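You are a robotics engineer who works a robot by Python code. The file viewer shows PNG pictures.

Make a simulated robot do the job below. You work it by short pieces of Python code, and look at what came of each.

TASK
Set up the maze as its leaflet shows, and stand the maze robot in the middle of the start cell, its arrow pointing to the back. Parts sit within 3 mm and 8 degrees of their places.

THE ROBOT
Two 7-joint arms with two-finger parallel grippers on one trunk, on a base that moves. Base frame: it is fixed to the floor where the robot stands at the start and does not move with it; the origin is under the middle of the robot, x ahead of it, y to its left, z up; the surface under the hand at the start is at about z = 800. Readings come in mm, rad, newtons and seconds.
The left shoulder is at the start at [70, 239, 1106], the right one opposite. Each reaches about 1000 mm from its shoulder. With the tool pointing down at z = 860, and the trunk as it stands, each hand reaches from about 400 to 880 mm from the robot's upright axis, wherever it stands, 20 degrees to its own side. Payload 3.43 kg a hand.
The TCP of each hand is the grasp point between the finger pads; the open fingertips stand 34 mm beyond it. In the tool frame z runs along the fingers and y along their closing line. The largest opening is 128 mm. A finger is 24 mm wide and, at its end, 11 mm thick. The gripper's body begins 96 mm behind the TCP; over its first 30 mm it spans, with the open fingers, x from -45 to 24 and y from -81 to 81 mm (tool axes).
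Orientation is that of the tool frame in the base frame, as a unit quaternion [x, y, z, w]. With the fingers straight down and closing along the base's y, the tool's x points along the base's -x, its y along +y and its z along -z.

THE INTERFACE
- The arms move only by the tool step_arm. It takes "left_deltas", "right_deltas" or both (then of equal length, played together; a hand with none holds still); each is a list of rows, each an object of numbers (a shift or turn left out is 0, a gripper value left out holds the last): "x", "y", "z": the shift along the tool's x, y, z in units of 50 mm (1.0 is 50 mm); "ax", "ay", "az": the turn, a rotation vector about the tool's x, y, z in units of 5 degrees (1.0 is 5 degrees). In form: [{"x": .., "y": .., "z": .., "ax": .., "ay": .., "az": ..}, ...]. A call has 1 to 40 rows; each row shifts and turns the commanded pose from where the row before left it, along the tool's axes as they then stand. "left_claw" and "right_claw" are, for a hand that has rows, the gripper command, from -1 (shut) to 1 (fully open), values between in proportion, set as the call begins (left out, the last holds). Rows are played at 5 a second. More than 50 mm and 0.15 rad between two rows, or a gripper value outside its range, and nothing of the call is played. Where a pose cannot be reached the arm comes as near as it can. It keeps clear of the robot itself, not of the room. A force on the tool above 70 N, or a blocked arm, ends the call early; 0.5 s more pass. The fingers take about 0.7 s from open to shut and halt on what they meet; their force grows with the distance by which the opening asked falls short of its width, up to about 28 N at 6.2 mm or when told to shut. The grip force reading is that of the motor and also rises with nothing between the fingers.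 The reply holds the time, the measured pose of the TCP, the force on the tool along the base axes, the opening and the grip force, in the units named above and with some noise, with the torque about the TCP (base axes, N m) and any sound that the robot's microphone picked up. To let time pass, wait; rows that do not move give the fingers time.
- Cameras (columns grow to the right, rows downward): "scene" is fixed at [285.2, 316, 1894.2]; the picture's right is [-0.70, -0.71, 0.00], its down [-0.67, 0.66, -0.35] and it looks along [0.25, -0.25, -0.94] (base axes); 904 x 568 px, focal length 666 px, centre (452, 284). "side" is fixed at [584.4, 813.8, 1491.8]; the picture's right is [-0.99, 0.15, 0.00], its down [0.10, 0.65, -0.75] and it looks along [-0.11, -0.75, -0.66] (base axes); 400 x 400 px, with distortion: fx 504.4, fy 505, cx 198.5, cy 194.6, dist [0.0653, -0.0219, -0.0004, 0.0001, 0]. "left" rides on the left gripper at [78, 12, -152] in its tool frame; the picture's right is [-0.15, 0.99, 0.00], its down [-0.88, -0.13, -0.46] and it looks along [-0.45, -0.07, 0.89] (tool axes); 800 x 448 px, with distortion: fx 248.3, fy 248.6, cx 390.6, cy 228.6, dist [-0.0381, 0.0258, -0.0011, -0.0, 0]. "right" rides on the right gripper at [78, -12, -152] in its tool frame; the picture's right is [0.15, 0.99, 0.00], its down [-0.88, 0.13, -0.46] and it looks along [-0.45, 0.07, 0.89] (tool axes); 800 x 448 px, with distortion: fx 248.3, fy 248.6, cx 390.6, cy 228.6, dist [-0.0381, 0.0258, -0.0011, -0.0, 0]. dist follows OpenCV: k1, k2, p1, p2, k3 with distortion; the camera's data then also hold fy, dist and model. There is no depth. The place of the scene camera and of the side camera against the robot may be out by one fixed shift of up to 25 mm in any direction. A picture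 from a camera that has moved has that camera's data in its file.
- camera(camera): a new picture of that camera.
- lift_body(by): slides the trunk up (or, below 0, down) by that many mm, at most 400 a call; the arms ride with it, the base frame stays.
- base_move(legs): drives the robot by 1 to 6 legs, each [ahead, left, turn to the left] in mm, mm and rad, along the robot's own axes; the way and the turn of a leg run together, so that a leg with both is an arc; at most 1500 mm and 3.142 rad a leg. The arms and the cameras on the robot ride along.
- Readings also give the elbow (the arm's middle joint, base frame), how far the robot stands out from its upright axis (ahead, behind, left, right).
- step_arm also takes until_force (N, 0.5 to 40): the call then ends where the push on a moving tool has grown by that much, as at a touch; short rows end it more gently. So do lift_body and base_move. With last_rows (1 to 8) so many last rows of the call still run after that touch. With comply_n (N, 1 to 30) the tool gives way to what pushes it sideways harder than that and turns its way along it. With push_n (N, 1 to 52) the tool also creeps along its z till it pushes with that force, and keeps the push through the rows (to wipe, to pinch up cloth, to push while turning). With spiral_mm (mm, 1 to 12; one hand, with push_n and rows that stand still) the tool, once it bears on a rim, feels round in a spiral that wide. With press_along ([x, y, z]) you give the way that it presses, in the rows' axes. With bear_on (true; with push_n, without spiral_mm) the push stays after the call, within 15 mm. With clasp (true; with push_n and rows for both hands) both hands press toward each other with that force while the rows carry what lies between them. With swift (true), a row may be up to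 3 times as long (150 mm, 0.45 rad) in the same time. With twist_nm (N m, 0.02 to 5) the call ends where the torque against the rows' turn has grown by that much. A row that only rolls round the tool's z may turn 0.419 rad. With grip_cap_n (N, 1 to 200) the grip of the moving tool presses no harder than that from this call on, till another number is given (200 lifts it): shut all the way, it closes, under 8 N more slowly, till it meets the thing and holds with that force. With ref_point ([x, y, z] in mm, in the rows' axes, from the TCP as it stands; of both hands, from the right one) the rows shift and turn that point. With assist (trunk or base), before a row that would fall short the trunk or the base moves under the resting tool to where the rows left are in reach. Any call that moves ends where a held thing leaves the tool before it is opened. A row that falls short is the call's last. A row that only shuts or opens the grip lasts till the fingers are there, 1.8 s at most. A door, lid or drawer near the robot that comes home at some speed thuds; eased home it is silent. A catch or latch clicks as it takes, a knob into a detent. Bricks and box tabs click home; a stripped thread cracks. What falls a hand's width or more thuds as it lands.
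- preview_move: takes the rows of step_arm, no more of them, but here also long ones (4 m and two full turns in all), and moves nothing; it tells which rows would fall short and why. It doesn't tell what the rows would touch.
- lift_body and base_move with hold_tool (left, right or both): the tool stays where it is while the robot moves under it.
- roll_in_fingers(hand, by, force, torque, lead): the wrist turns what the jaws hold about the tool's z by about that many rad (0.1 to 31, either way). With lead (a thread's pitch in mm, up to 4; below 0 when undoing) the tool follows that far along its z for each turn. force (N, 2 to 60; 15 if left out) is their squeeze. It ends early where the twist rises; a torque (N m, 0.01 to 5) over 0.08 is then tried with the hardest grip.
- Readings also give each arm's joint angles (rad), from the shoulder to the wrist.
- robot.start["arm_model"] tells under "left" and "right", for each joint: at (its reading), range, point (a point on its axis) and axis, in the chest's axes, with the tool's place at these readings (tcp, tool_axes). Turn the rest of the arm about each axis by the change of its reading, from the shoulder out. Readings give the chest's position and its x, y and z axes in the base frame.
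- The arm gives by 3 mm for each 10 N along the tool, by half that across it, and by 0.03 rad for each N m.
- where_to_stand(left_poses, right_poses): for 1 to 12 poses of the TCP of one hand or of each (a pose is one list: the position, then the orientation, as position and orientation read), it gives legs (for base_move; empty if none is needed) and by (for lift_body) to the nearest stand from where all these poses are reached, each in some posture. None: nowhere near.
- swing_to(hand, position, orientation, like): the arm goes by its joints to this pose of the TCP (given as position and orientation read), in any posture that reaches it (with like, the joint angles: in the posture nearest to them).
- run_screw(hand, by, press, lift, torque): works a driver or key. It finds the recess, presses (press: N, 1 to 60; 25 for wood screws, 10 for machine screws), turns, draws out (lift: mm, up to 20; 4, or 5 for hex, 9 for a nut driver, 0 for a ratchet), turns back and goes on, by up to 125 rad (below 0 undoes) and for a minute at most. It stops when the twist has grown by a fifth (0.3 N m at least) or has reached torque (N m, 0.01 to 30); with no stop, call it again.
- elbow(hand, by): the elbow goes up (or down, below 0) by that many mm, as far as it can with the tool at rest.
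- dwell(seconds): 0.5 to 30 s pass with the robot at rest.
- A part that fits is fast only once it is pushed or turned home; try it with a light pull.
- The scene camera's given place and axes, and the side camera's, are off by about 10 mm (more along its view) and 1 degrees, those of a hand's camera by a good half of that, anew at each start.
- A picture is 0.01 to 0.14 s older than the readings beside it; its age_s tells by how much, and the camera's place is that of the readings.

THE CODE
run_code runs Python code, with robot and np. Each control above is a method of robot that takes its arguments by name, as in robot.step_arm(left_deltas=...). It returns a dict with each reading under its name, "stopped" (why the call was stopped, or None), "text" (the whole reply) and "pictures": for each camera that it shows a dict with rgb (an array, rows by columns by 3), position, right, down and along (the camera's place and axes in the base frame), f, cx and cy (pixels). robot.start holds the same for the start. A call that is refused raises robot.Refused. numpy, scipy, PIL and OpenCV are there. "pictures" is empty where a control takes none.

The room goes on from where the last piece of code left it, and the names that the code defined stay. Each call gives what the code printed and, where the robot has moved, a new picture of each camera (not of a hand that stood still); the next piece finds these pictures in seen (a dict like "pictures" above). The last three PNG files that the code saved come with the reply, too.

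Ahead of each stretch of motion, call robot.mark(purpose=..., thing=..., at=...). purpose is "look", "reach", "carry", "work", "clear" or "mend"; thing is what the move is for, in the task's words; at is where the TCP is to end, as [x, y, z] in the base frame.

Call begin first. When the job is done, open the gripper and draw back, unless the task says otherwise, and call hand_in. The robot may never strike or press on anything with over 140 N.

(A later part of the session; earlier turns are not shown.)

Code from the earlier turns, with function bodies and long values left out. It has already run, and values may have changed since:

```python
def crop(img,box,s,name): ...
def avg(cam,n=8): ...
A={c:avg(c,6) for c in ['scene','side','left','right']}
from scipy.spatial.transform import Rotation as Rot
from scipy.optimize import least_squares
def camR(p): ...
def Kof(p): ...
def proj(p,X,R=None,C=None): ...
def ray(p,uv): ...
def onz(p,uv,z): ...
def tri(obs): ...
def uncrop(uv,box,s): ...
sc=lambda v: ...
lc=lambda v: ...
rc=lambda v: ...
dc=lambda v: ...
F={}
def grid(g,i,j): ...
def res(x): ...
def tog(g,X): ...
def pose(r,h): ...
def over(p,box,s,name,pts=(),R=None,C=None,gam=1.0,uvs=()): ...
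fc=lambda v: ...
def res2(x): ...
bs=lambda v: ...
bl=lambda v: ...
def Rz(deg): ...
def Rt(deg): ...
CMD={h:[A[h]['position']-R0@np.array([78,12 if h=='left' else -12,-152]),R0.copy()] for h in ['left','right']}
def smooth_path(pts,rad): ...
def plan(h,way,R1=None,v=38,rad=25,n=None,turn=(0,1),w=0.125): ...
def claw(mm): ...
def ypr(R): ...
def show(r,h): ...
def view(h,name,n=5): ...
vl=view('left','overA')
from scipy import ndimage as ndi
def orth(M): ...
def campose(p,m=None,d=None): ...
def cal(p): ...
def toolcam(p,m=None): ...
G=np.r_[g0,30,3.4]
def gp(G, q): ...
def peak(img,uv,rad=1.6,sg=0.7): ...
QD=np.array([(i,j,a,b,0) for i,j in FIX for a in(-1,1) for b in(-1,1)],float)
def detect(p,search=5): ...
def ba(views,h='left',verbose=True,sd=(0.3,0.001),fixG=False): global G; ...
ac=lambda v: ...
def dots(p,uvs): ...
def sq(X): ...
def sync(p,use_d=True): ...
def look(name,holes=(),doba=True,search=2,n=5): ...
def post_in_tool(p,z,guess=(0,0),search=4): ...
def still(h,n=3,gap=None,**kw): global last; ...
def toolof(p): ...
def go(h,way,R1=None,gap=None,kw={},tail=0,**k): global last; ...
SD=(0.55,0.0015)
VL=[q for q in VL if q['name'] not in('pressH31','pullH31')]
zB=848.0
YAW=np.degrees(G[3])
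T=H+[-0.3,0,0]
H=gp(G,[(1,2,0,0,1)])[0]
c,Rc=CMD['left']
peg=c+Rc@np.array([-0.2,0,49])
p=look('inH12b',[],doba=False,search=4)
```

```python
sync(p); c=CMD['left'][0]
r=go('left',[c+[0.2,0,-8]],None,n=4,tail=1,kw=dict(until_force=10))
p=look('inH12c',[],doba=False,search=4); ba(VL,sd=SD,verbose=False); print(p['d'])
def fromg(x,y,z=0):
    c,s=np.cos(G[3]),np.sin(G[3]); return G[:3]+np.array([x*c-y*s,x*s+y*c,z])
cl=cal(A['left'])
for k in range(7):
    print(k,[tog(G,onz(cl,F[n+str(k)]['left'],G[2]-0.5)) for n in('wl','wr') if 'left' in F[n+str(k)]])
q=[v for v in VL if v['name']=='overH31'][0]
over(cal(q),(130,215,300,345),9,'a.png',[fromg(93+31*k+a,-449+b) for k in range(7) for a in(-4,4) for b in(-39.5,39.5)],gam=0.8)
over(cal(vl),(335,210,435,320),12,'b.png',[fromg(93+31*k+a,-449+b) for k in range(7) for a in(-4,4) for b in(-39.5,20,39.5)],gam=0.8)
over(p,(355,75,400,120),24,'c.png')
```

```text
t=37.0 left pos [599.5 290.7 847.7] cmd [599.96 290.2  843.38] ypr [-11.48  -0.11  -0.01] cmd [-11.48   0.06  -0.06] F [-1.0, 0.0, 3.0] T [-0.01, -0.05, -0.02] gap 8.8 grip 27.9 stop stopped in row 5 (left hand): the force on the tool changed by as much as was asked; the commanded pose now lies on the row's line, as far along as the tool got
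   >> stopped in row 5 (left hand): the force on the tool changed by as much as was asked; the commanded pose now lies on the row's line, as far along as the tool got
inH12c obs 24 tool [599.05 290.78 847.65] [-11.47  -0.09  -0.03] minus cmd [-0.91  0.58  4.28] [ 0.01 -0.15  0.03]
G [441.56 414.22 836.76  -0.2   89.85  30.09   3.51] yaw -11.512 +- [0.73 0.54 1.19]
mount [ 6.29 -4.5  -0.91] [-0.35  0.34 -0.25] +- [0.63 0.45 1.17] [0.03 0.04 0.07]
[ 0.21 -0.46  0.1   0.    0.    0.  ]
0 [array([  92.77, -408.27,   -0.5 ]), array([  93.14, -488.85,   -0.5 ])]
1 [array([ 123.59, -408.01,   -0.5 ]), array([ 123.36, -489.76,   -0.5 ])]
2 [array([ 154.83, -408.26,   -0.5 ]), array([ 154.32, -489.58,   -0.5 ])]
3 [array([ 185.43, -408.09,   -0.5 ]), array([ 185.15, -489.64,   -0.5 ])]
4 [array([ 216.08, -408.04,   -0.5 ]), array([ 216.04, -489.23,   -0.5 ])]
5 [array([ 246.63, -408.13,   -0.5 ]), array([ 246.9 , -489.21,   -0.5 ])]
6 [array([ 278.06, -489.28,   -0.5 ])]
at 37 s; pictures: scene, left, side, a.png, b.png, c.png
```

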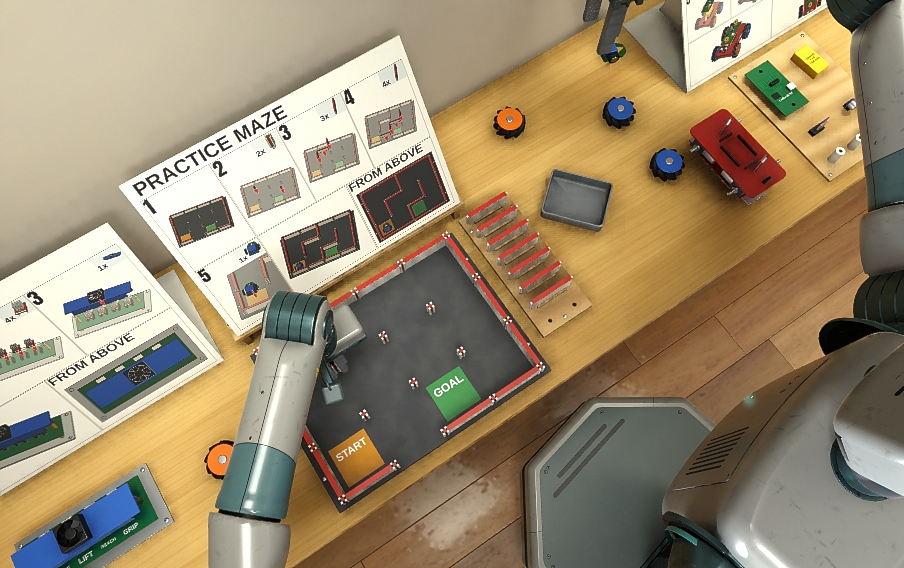

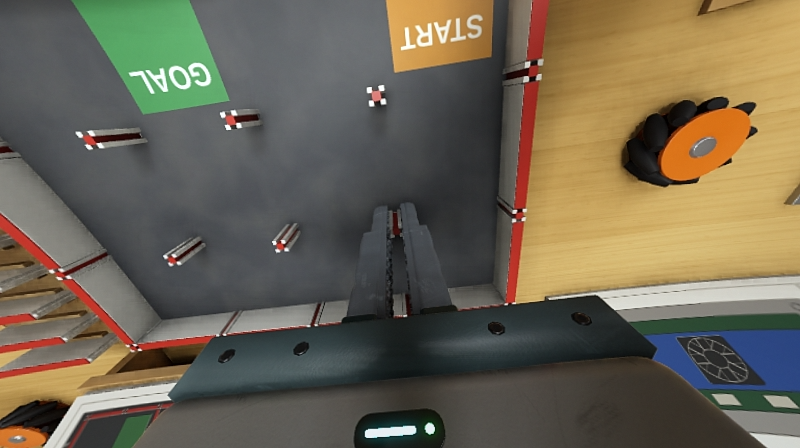

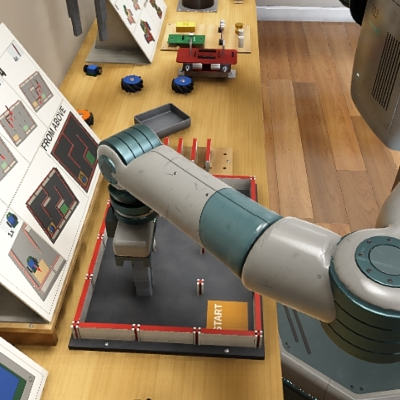

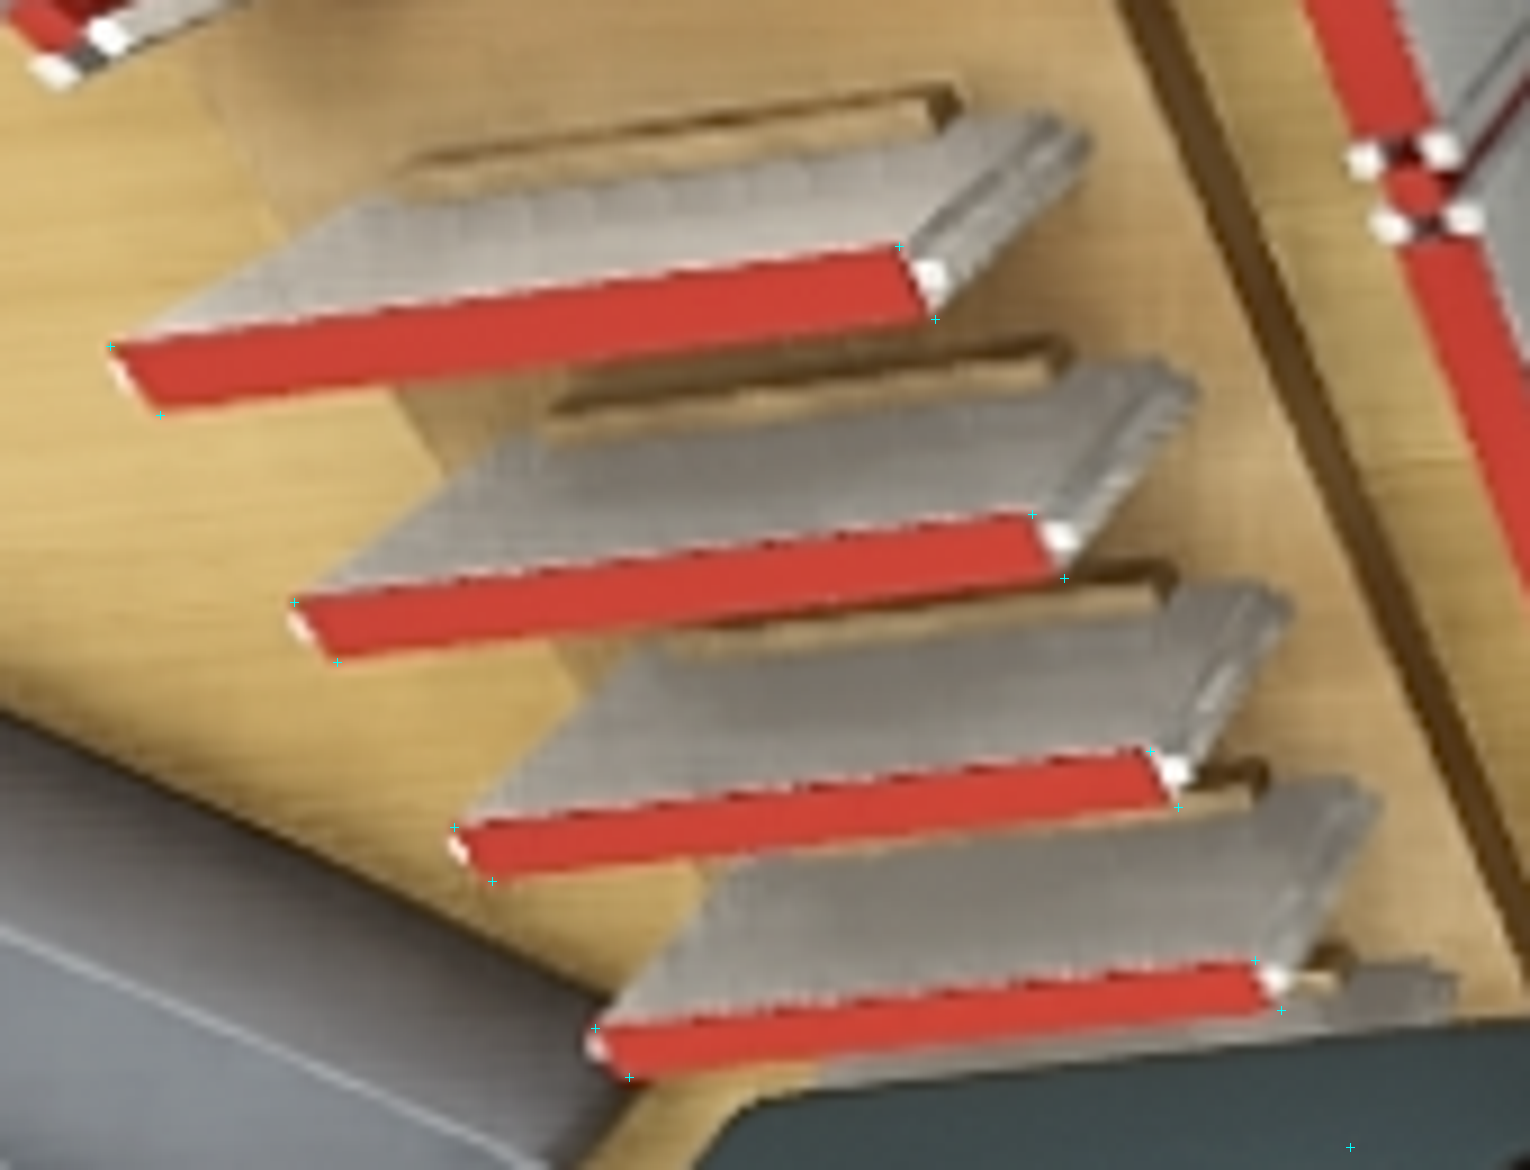

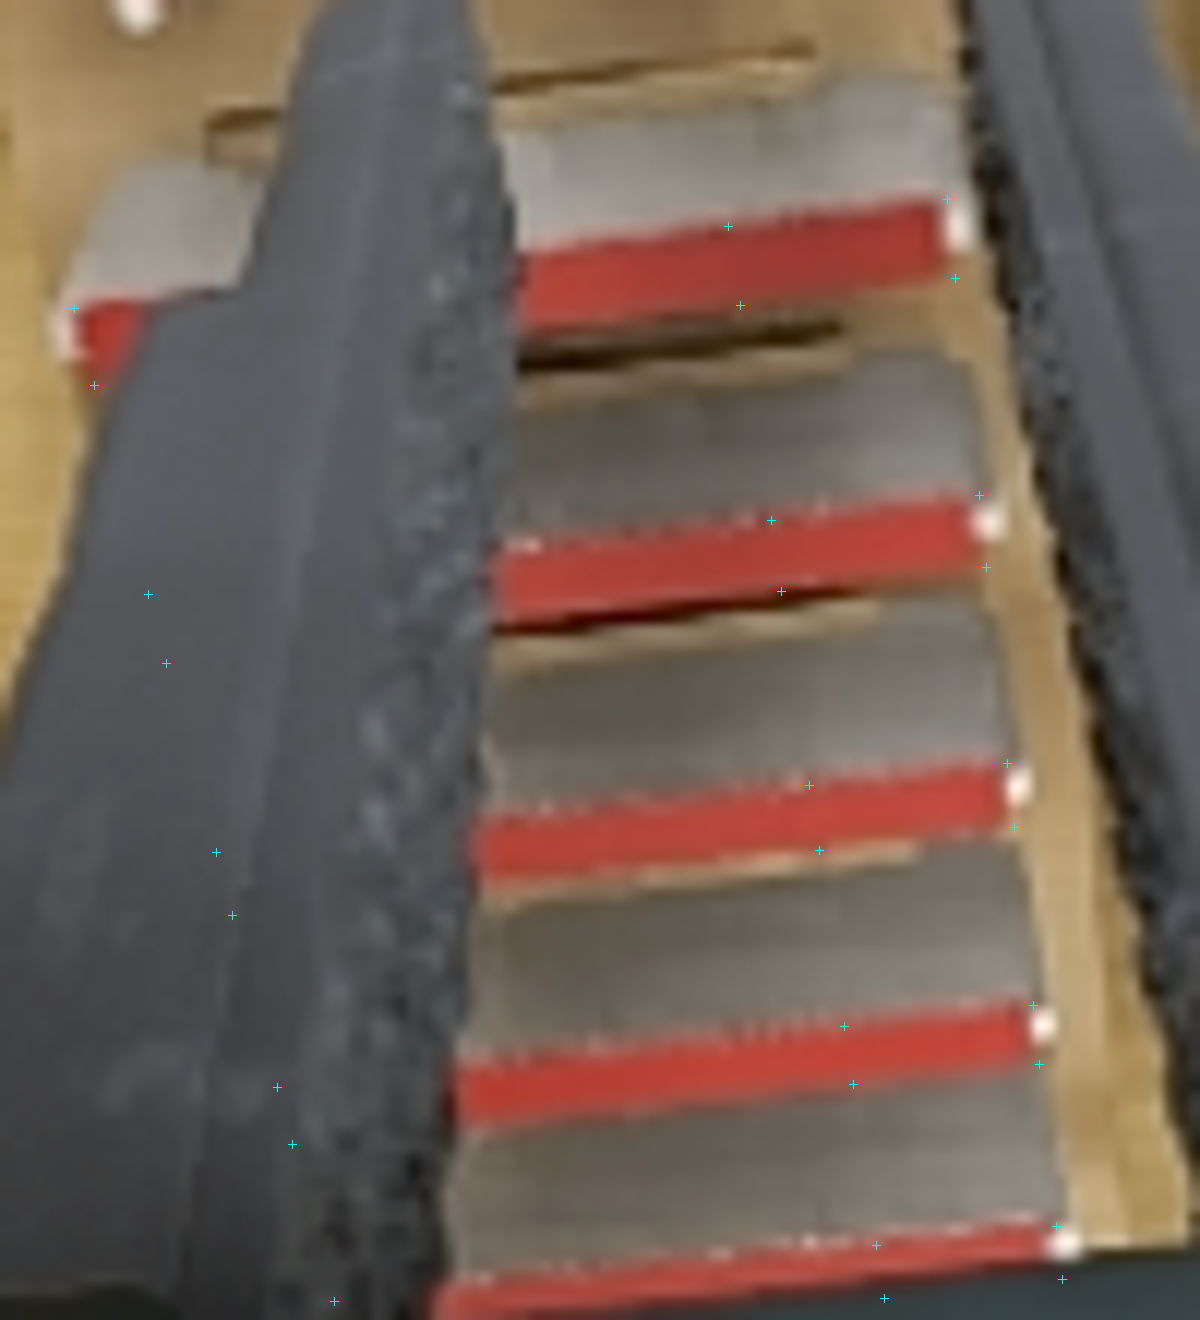

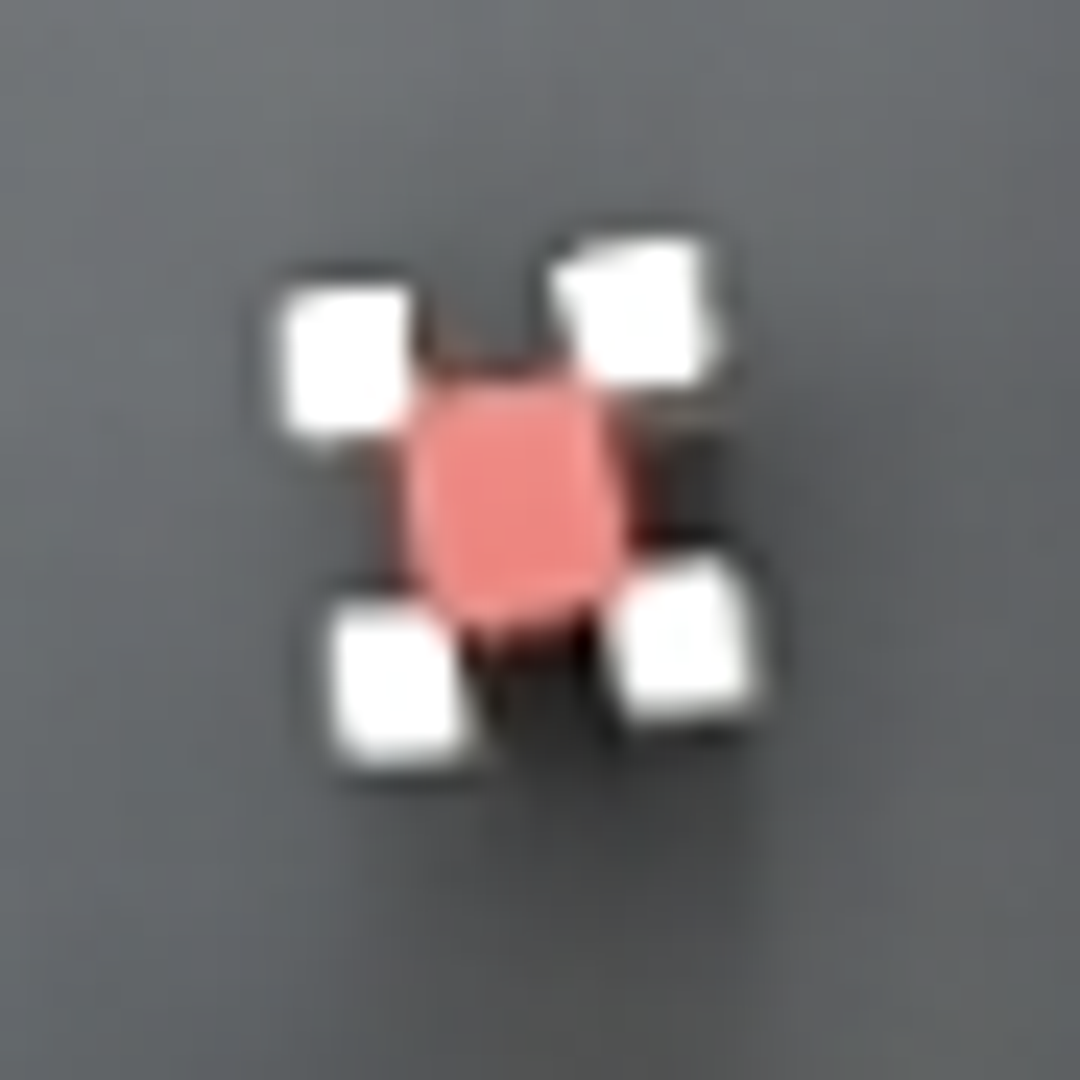

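```python
sync(p); YAW=np.degrees(G[3]); c=CMD['left'][0]
robot.mark(purpose='clear',thing='post',at=[c[0],c[1],905])
r=still('left',1,gap=20)
W=fromg(93,-449); ZW=851.5
robot.mark(purpose='reach',thing='wall',at=[W[0],W[1],ZW])
r=go('left',[[c[0],c[1],915],[W[0],W[1],915],[W[0],W[1],ZW+27]],Rt(YAW+90),v=36,tail=1,turn=(0.12,0.88))
p=look('overW0',[],doba=False,search=5); ba(VL,sd=SD,verbose=False); print(p.get('d'))
print(tog(G,toolof(p)[0]+p.get('d',np.zeros(6))[:3]))
over(cal(p),(320,130,480,290),7,'a.png',[fromg(93+31*k+a,-449+b) for k in range(7) for a in(-4,4) for b in(-39.3,39.3)],gam=0.8)
```

```text
t=37.7 left pos [600.3 290.8 846.7] cmd [599.26 290.32 847.75] ypr [-11.48  -0.11  -0.01] cmd [-11.42  -0.05   0.05] F [-0.1, -0.7, -0.1] T [0.02, -0.01, 0.01] gap 20.2 grip 0.0 stop None
t=42.6 left pos [444.3 -42.1 877.6] cmd [443.07 -44.31 878.5 ] ypr [78.39 -0.06 -0.25] cmd [78.49  0.   -0.  ] F [-0.2, 0.2, 0.2] T [0.02, -0.01, 0.0] gap 20.2 grip 0.0 stop None
overW0 obs 16 tool [444.62 -42.92 877.88] [78.38 -0.03 -0.21] minus cmd [ 1.55  1.39 -0.62] [-0.11 -0.03 -0.21]
G [441.28 414.2  837.19  -0.2   89.84  30.09   3.52] yaw -11.517 +- [0.56 0.47 0.99]
mount [ 6.55 -4.57 -1.28] [-0.36  0.34 -0.24] +- [0.41 0.35 0.99] [0.03 0.04 0.07]
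[ 0.16 -0.09 -0.71 -0.    0.   -0.  ]
[  94.72 -447.31   39.98]
at 43 s; pictures: scene, left, side, a.png
```

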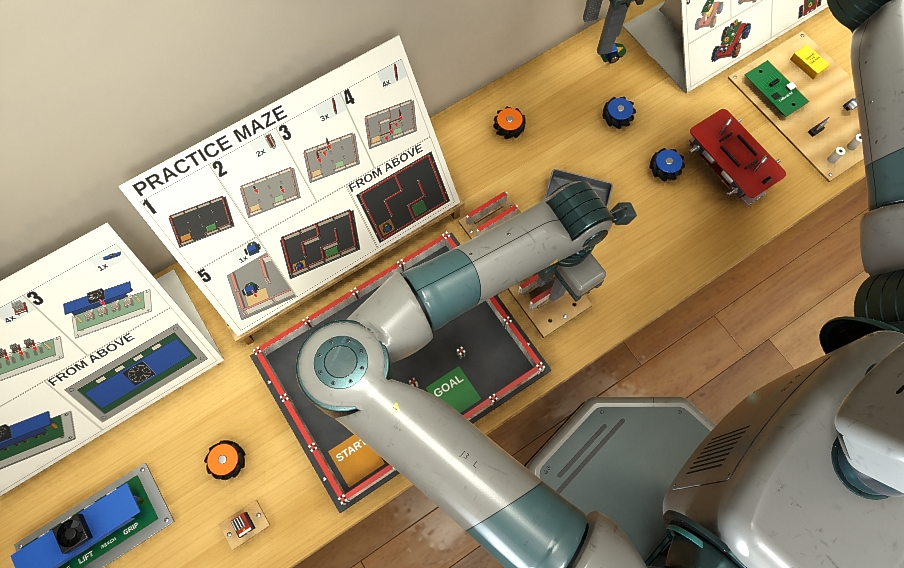

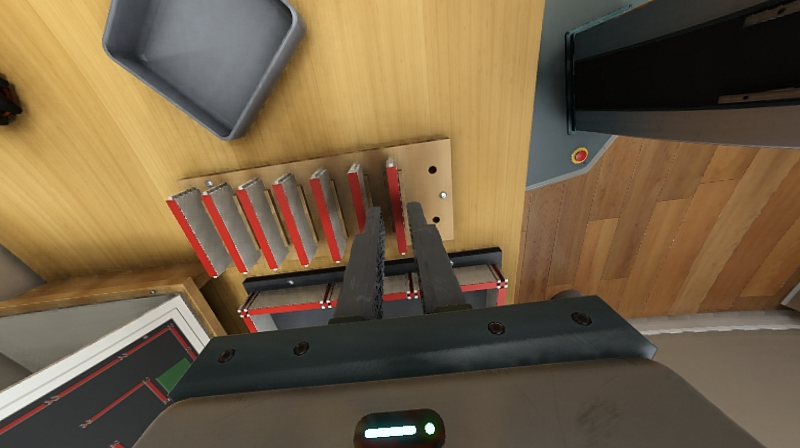

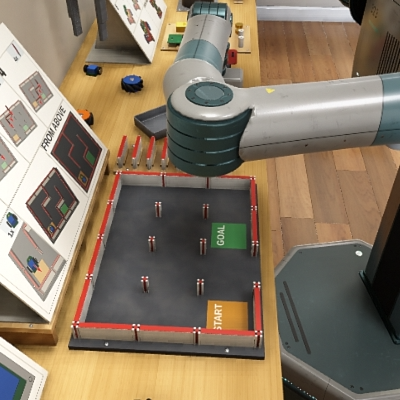

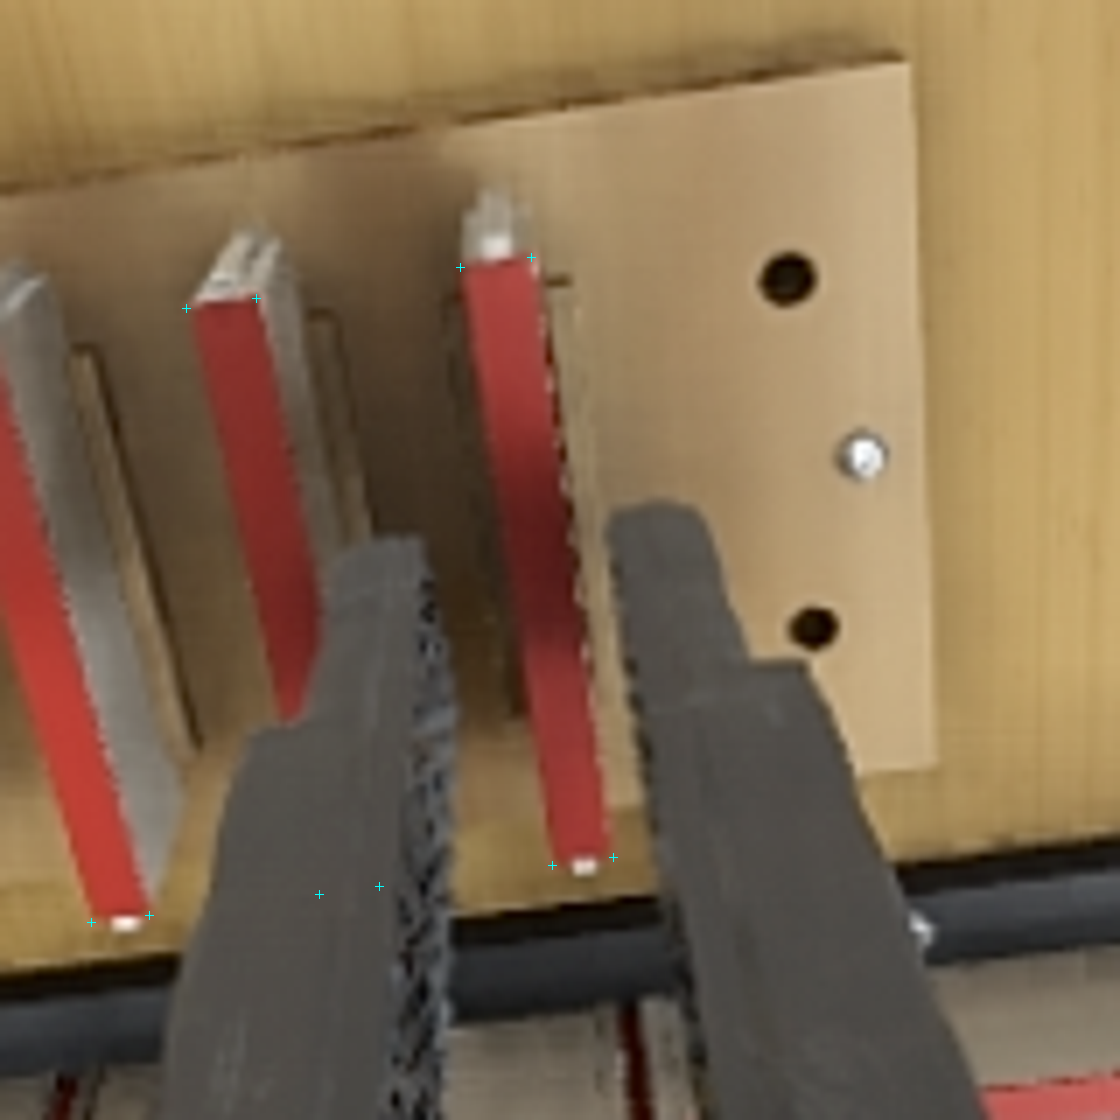

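```python
sync(p); YAW=np.degrees(G[3]); c=CMD['left'][0]; W=fromg(92.8,-449); T=c+(W-c)*0.75
r=go('left',[[T[0],T[1],ZW]],Rt(YAW+90),v=14,tail=0)
r=still('left',3,gap=0)
p=look('gripW0',[],doba=False,search=5); ba(VL,sd=SD,verbose=False); print(p.get('d'))
print(tog(G,toolof(p)[0]+p.get('d',np.zeros(6))[:3]))
zt=toolof(p)[0][2]-G[2]
over(toolcam(p),(340,150,460,290),8,'a.png',[(a,b,zt) for a in(-39.3,39.3) for b in(-4,4)],gam=0.8)
```

```text
t=43.5 left pos [442.6 -44.9 853.3] cmd [443.12 -43.97 851.5 ] ypr [78.39 -0.14 -0.18] cmd [78.48  0.   -0.  ] F [1.0, 0.4, -1.1] T [0.03, 0.0, 0.02] gap 20.2 grip 0.1 stop None
t=44.4 left pos [442.8 -45.  853.4] cmd [443.12 -43.97 851.5 ] ypr [78.39 -0.07 -0.09] cmd [78.48  0.   -0.  ] F [0.9, 0.1, -0.1] T [0.02, 0.01, -0.01] gap 7.0 grip 27.8 stop None
gripW0 obs 0 tool [442.98 -44.27 853.06] [78.43 -0.03 -0.07] minus cmd [-0.14 -0.31  1.56] [-0.05 -0.03 -0.07]
G [441.28 414.2  837.19  -0.2   89.84  30.09   3.52] yaw -11.517 +- [0.56 0.47 0.99]
mount [ 6.55 -4.57 -1.28] [-0.36  0.34 -0.24] +- [0.41 0.35 0.99] [0.03 0.04 0.07]
None
[  93.2  -448.91   15.87]
at 44 s; pictures: scene, left, side, a.png
```

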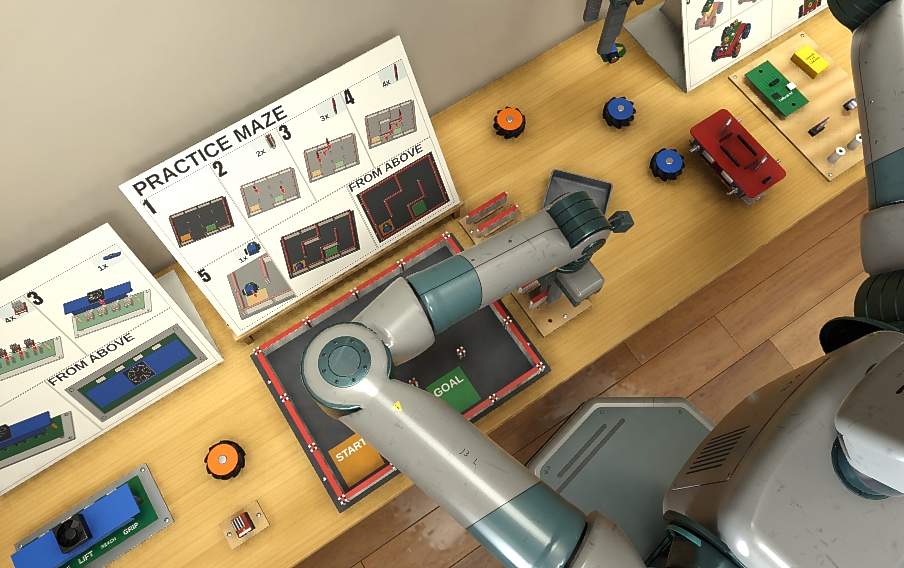

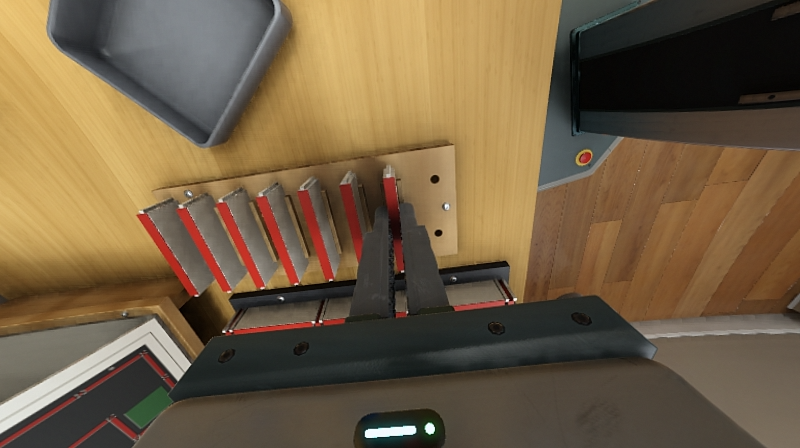

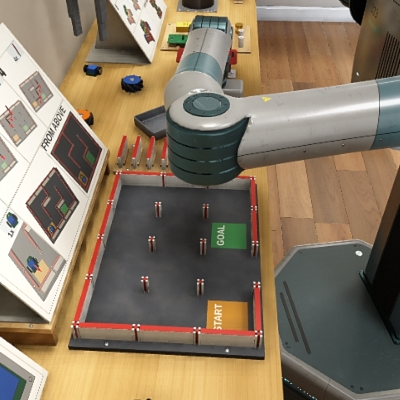

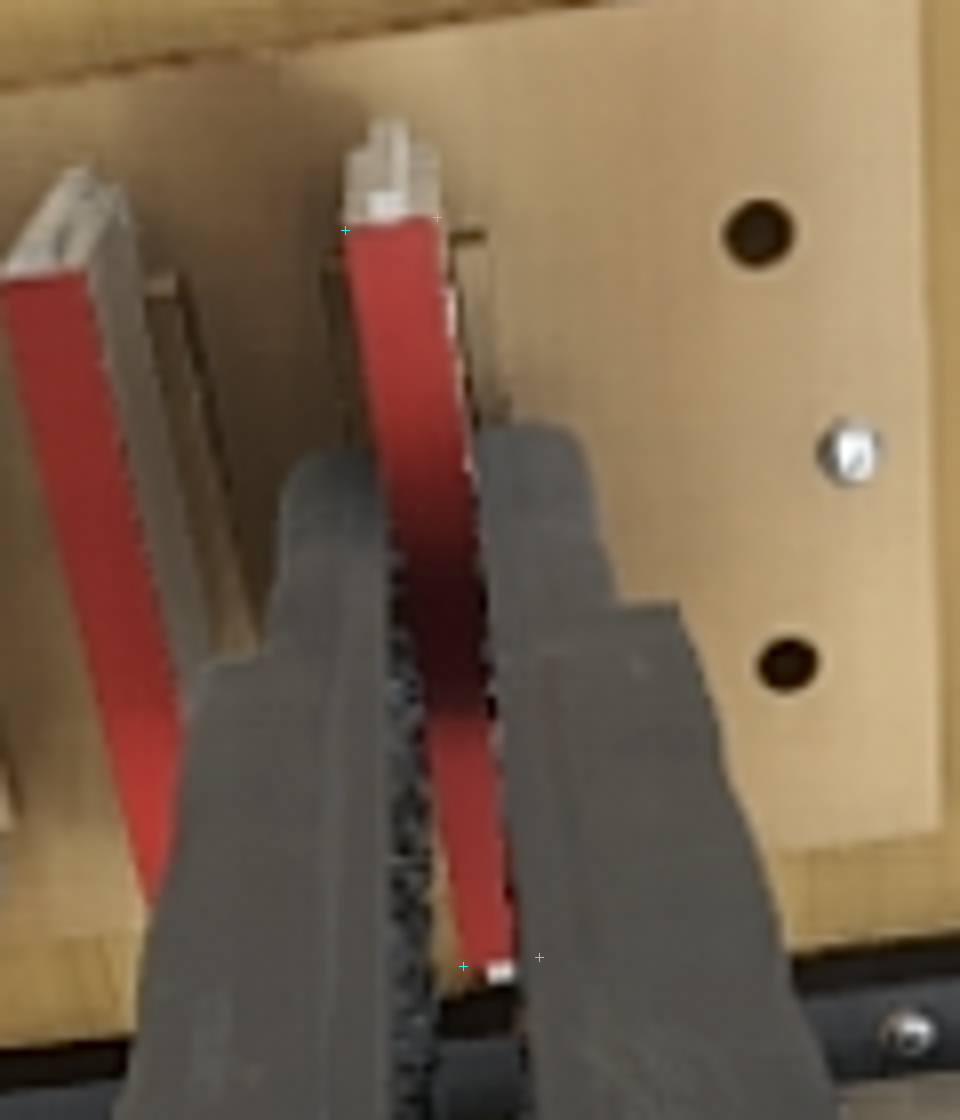

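```python
def edge(p,img,a,b,sign=1,R=None,C=None,n=61):
    # strongest rise (sign=1) or fall along 3D segment a->b; returns 3D point, uv
    t=np.linspace(0,1,n); X=np.array(a,float)[None]+(np.array(b,float)-a)[None]*t[:,None]; u=proj(p,X,R,C)
    v=ndi.map_coordinates(img,[u[:,1],u[:,0]],order=3,prefilter=False); g=np.gradient(v)*sign; k=np.argmax(g)
    w=np.clip(g-0.5*g[k],0,None); lab=ndi.label(w>0)[0]; w=w*(lab==lab[k]); w/=w.sum()+1e-9
    return w@X,w@u,g[k]*n/np.linalg.norm(u[-1]-u[0])
def wall_in_tool(p,zt=16,L=79.0,x0=0):
    tc=toolcam(p); g=ndi.spline_filter(p['rgb'][...,1].astype(float))
    a,ua,_=edge(tc,g,(x0+35,-0.2,zt),(x0+44,-0.2,zt)); b,ub,_=edge(tc,g,(x0-34,-0.3,zt),(x0-45,-0.3,zt))
    C=tc['position']; s=L/(a[0]-b[0]); z=C[2]+(zt-C[2])*s; xm=C[0]+((a[0]+b[0])/2-C[0])*s
    rd=ndi.spline_filter(p['rgb'][...,0].astype(float)-p['rgb'][...,1])
    yl=np.mean([edge(tc,rd,(x0+x,-1,zt),(x0+x,-7,zt),-1)[0][1] for x in np.arange(26,38,1.)]); yr=np.mean([edge(tc,rd,(x0+x,1,zt),(x0+x,7,zt),-1)[0][1] for x in np.arange(26,38,1.)])
    yf=np.mean([edge(tc,rd,(x0+x,-1,zt),(x0+x,-7,zt),-1)[0][1] for x in np.arange(-37,-25,1.)])
    print('wall in tool: ends at zt %.2f %.2f; for L: x %.2f z %.2f; y near %.2f %.2f far %.2f'%(a[0],b[0],xm,z,yl,yr,yf))
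    return np.array([xm,(yl+yr)/2,z])
wall_in_tool(p,15.9)
sync(p); c=CMD['left'][0]; T=gp(G,[(2,2.5,0,0,0)])[0]
robot.mark(purpose='carry',thing='wall',at=[T[0],T[1],853])
r=go('left',[[c[0],c[1],918],[T[0],T[1],918],[T[0],T[1],887.5]],Rt(YAW),v=32,rad=20,tail=2,turn=(0.17,0.88))
p=look('over1',[],doba=False,search=5); ba(VL,sd=SD,verbose=False); print(p.get('d'))
w=wall_in_tool(p,15.9)
def werr(p,w,ij0,ij1):
    t,R=toolof(p); d=p.get('d',np.zeros(6)); t=t+d[:3]; R=Rot.from_rotvec(d[3:]).as_matrix()@R
    E=[t+R@(w+[s*41,0,30]) for s in(1,-1)]; Pp=gp(G,[ij0+(0,0,0),ij1+(0,0,0)]); m=Pp.mean(0); u=(Pp[0]-m)/np.linalg.norm(Pp[0]-m)
    if u@R[:,0]<0: u=-u
    e=[E[0]-(m+41*u),E[1]-(m-41*u)]; Ry=Rt(ypr(R)[0])
    print('tongue feet minus grooves (tool axes): near',Ry.T@e[0],'far',Ry.T@e[1],'base mean',np.mean(e,0),'ypr',ypr(R))
    return np.mean(e,0)
e=werr(p,w,(2,2),(2,3))
over(cal(p),(340,150,460,290),8,'a.png',gp(G,QD),gam=0.8)
```

```text
wall in tool: ends at zt 39.41 -39.65; for L: x -0.06 z 15.77; y near -4.21 3.73 far -4.22
t=49.5 left pos [622.4 194.1 889. ] cmd [625.49 193.29 887.5 ] ypr [-11.48  -0.01   0.11] cmd [-11.52   0.     0.  ] F [-1.0, -0.6, 0.4] T [0.01, 0.03, 0.01] gap 7.0 grip 27.7 stop None
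over1 obs 32 tool [622.57 193.28 888.76] [-11.41   0.     0.02] minus cmd [-2.92 -0.02  1.26] [0.11 0.   0.02]
G [441.32 414.25 837.18  -0.2   89.85  30.09   3.52] yaw -11.520 +- [0.55 0.47 0.99]
mount [ 6.53 -4.56 -1.32] [-0.36  0.35 -0.24] +- [0.41 0.35 0.99] [0.03 0.03 0.06]
[-0.36 -0.03  0.01  0.    0.   -0.  ]
wall in tool: ends at zt 39.38 -39.63; for L: x -0.12 z 15.89; y near -4.22 3.88 far -4.72
tongue feet minus grooves (tool axes): near [ 3.19 -0.9  -5.74] far [ 3.19 -0.82 -5.63] base mean [-3.3  -0.21  5.68] ypr [-11.46   0.07   0.03]
at 49 s; pictures: scene, left, side, a.png
```

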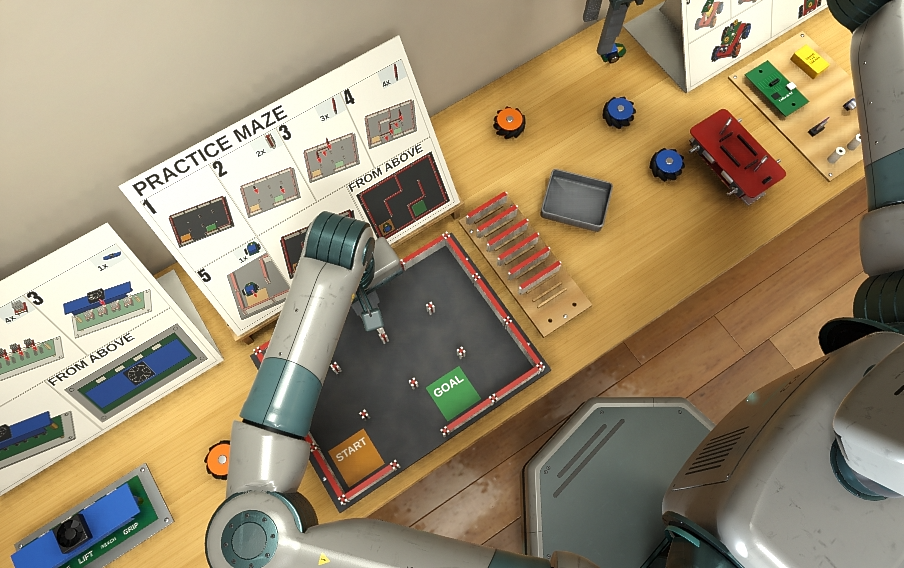

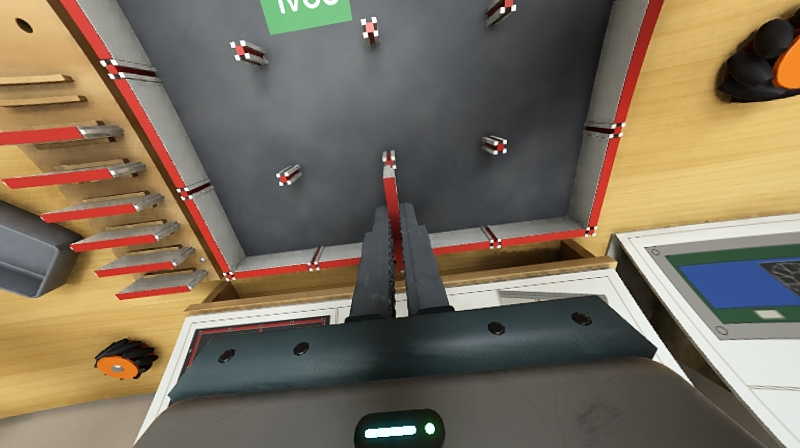

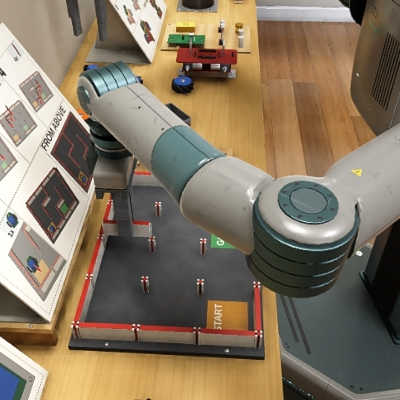

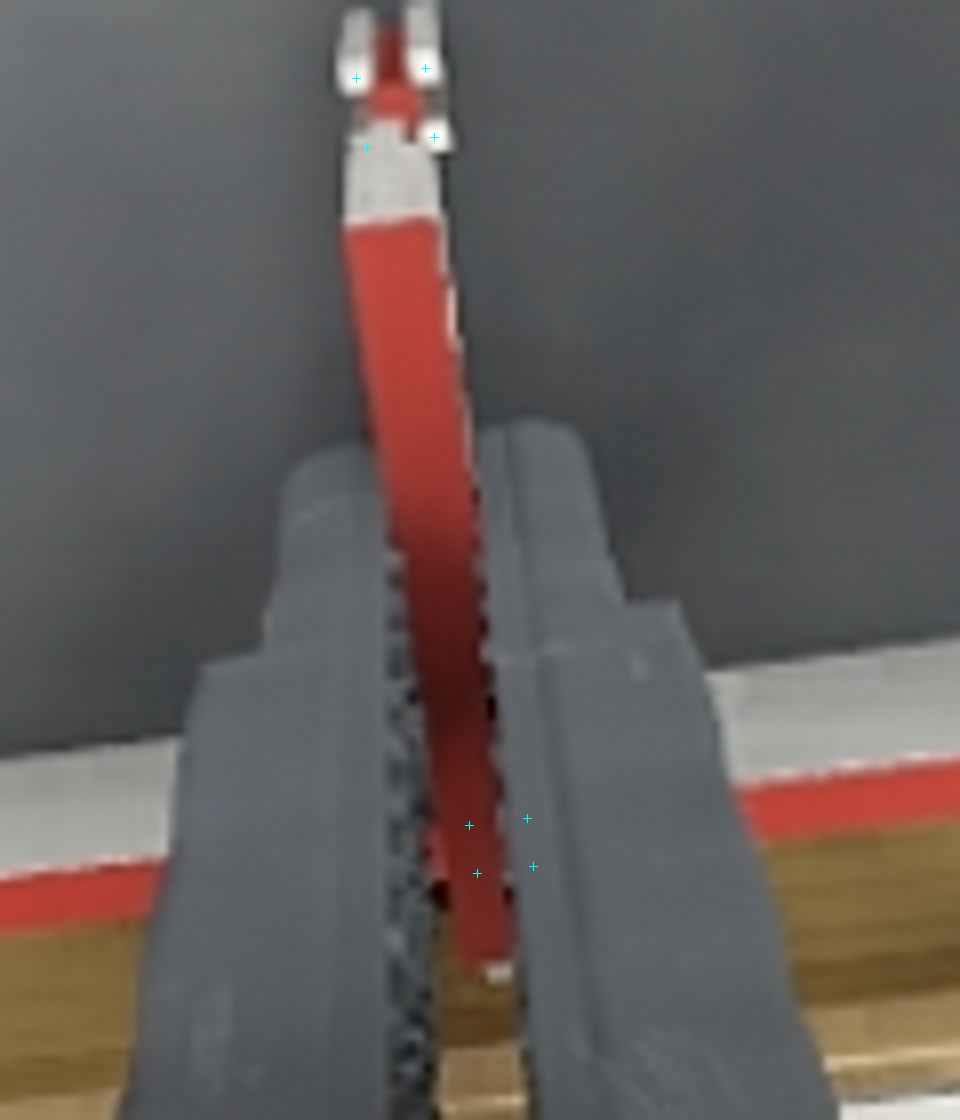

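```python
def quick(name):
    # pose of one view against the known grid and mount
    p=view('left',name,5); p['holes']=[]; p['tool']=toolof(p); detect(p,4)
    for it in range(2):
        if len(p['obs'])<4: print('few dots'); break
        def f(d):
            R,C=campose(p,None,d); e=proj(p,gp(G,p['obs'][:,:5]),R,C)-p['obs'][:,5:]; p['e']=e
            return np.r_[d[:3]/SD[0],d[3:]/SD[1],(e/0.35).ravel()]
        s=least_squares(f,np.zeros(6),loss='soft_l1',f_scale=2,x_scale='jac'); p['d']=s.x; f(s.x)
        if it==0: detect(p,1.5)
    if 'd' in p: print(name,len(p['obs']),'rms %.2f'%np.sqrt((p['e']**2).mean()),'tool',p['tool'][0]+p['d'][:3],'d',p['d'][:3])
    return p
sync(p); c=CMD['left'][0]
r=go('left',[c+[-e[0]*0.8,-e[1]*0.8,-3.5]],None,n=2,tail=2)
p=quick('over1b'); w=np.array([-0.1,-0.22,15.85]); e=werr(p,w,(2,2),(2,3))
over(cal(p),(365,140,415,190),20,'a.png',gp(G,QD),gam=1)
```

```text
t=50.3 left pos [625.  194.  883.8] cmd [624.85 193.42 885.26] ypr [-11.48  -0.02   0.23] cmd [-11.46   0.07   0.03] F [0.2, 0.5, -0.8] T [-0.01, 0.01, 0.04] gap 7.0 grip 28.1 stop None
over1b 36 rms 0.34 tool [624.65 193.73 884.95] d [ 0.48 -0.25  0.67]
tongue feet minus grooves (tool axes): near [ 0.95  0.09 -2.  ] far [ 0.95  0.22 -1.83] base mean [-0.9   0.34  1.91] ypr [-11.43   0.08   0.17]
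at 50 s; pictures: scene, left, side, a.png
```

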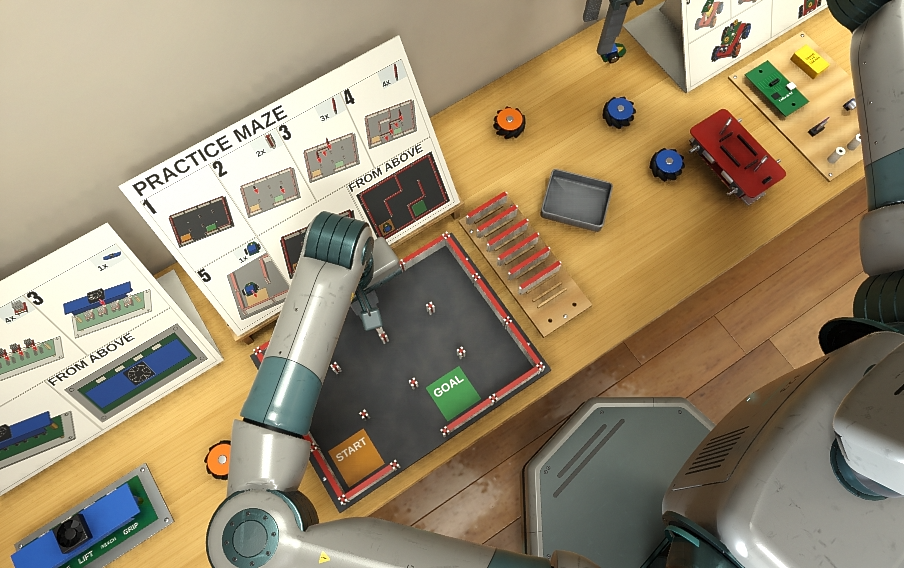

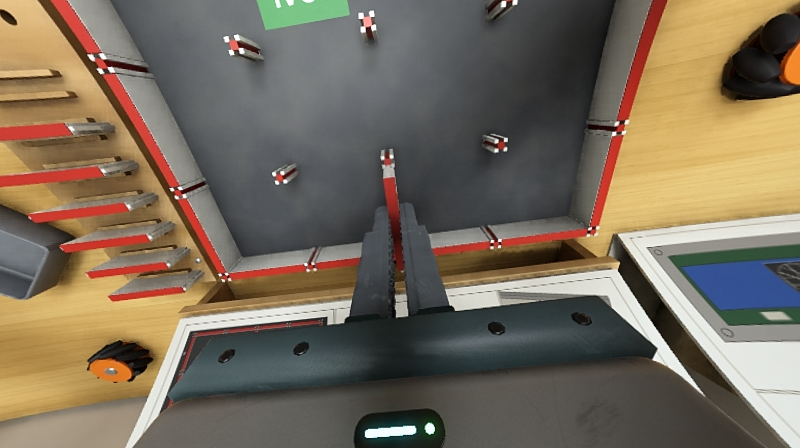

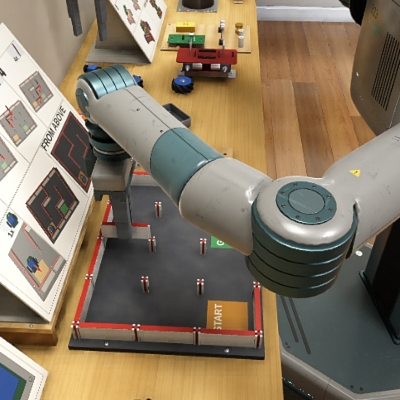

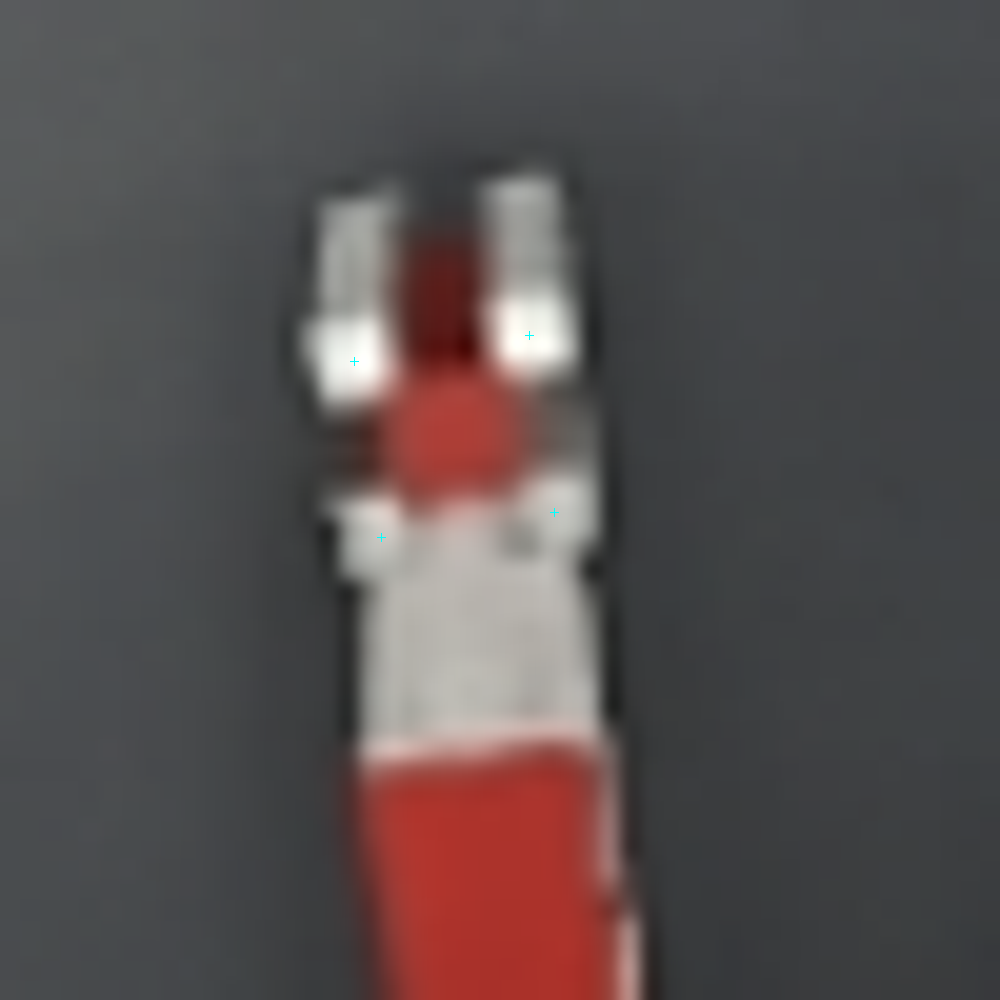

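```python
def rowsto(h,pts,R1=None):
    p,R=CMD[h]; rows=[]
    for q in pts:
        q=np.array(q,float); Rn=R if R1 is None else R1; d=R.T@(q-p)/50; a=np.degrees(Rot.from_matrix(R.T@Rn).as_rotvec())/5
        rows.append(dict(x=float(d[0]),y=float(d[1]),z=float(d[2]),ax=float(a[0]),ay=float(a[1]),az=float(a[2]))); p,R=q,Rn
    return rows,[p,R]
def raw(h,pts,R1=None,**kw):
    global last
    rows,e=rowsto(h,pts,R1); r=robot.step_arm(**{h+'_deltas':rows},**kw); CMD[h]=e; last=r; show(r,h)
    for l in r['text'].split('\n'):
        if not l.startswith(('clock','left_','right_','trunk','robot x','stands out','chest','left joints','right joints','stopped')): print('   >>',l)
    return r
def insert(p,e,R1=None,f=6):
    sync(p); c=CMD['left'][0]; b=c-[e[0],e[1],0]; hgt=e[2]
    zs=[min(0.3*hgt,1.5),max(hgt-0.8,0.6*hgt),hgt+1.5,hgt+5,hgt+10,hgt+15,hgt+20,hgt+25,hgt+29,hgt+31.5,hgt+33,hgt+33]
    return raw('left',[b-[0,0,z] for z in zs],R1,until_force=f)
robot.mark(purpose='work',thing='wall',at=[T[0],T[1],853])
r=insert(p,e)
p=quick('in1'); wall_in_tool(p,15.9); e=werr(p,w,(2,2),(2,3))
over(cal(p),(340,150,460,290),8,'a.png',gp(G,QD),gam=0.8)
```

```text
t=52.0 left pos [628.7 195.7 881.4] cmd [625.55 193.39 850.03] ypr [-11.36  -0.47   0.07] cmd [-11.43   0.08   0.17] F [0.4, 0.0, 0.9] T [-0.01, -0.05, -0.05] gap 7.0 grip 27.9 stop stopped in row 6 (left hand): the force on the tool changed by as much as was asked; the commanded pose now lies on the row's line, as far along as the tool got
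in1 36 rms 0.24 tool [628.13 193.97 881.9 ] d [-0.11 -1.2  -0.29]
wall in tool: ends at zt 39.43 -39.62; for L: x -0.04 z 15.80; y near -4.21 3.89 far -4.37
tongue feet minus grooves (tool axes): near [-2.9   1.03  1.49] far [-2.9   1.23  0.78] base mean [ 3.07  0.53 -1.14] ypr [-11.38  -0.53   0.11]
at 52 s; pictures: scene, left, side, a.png
```

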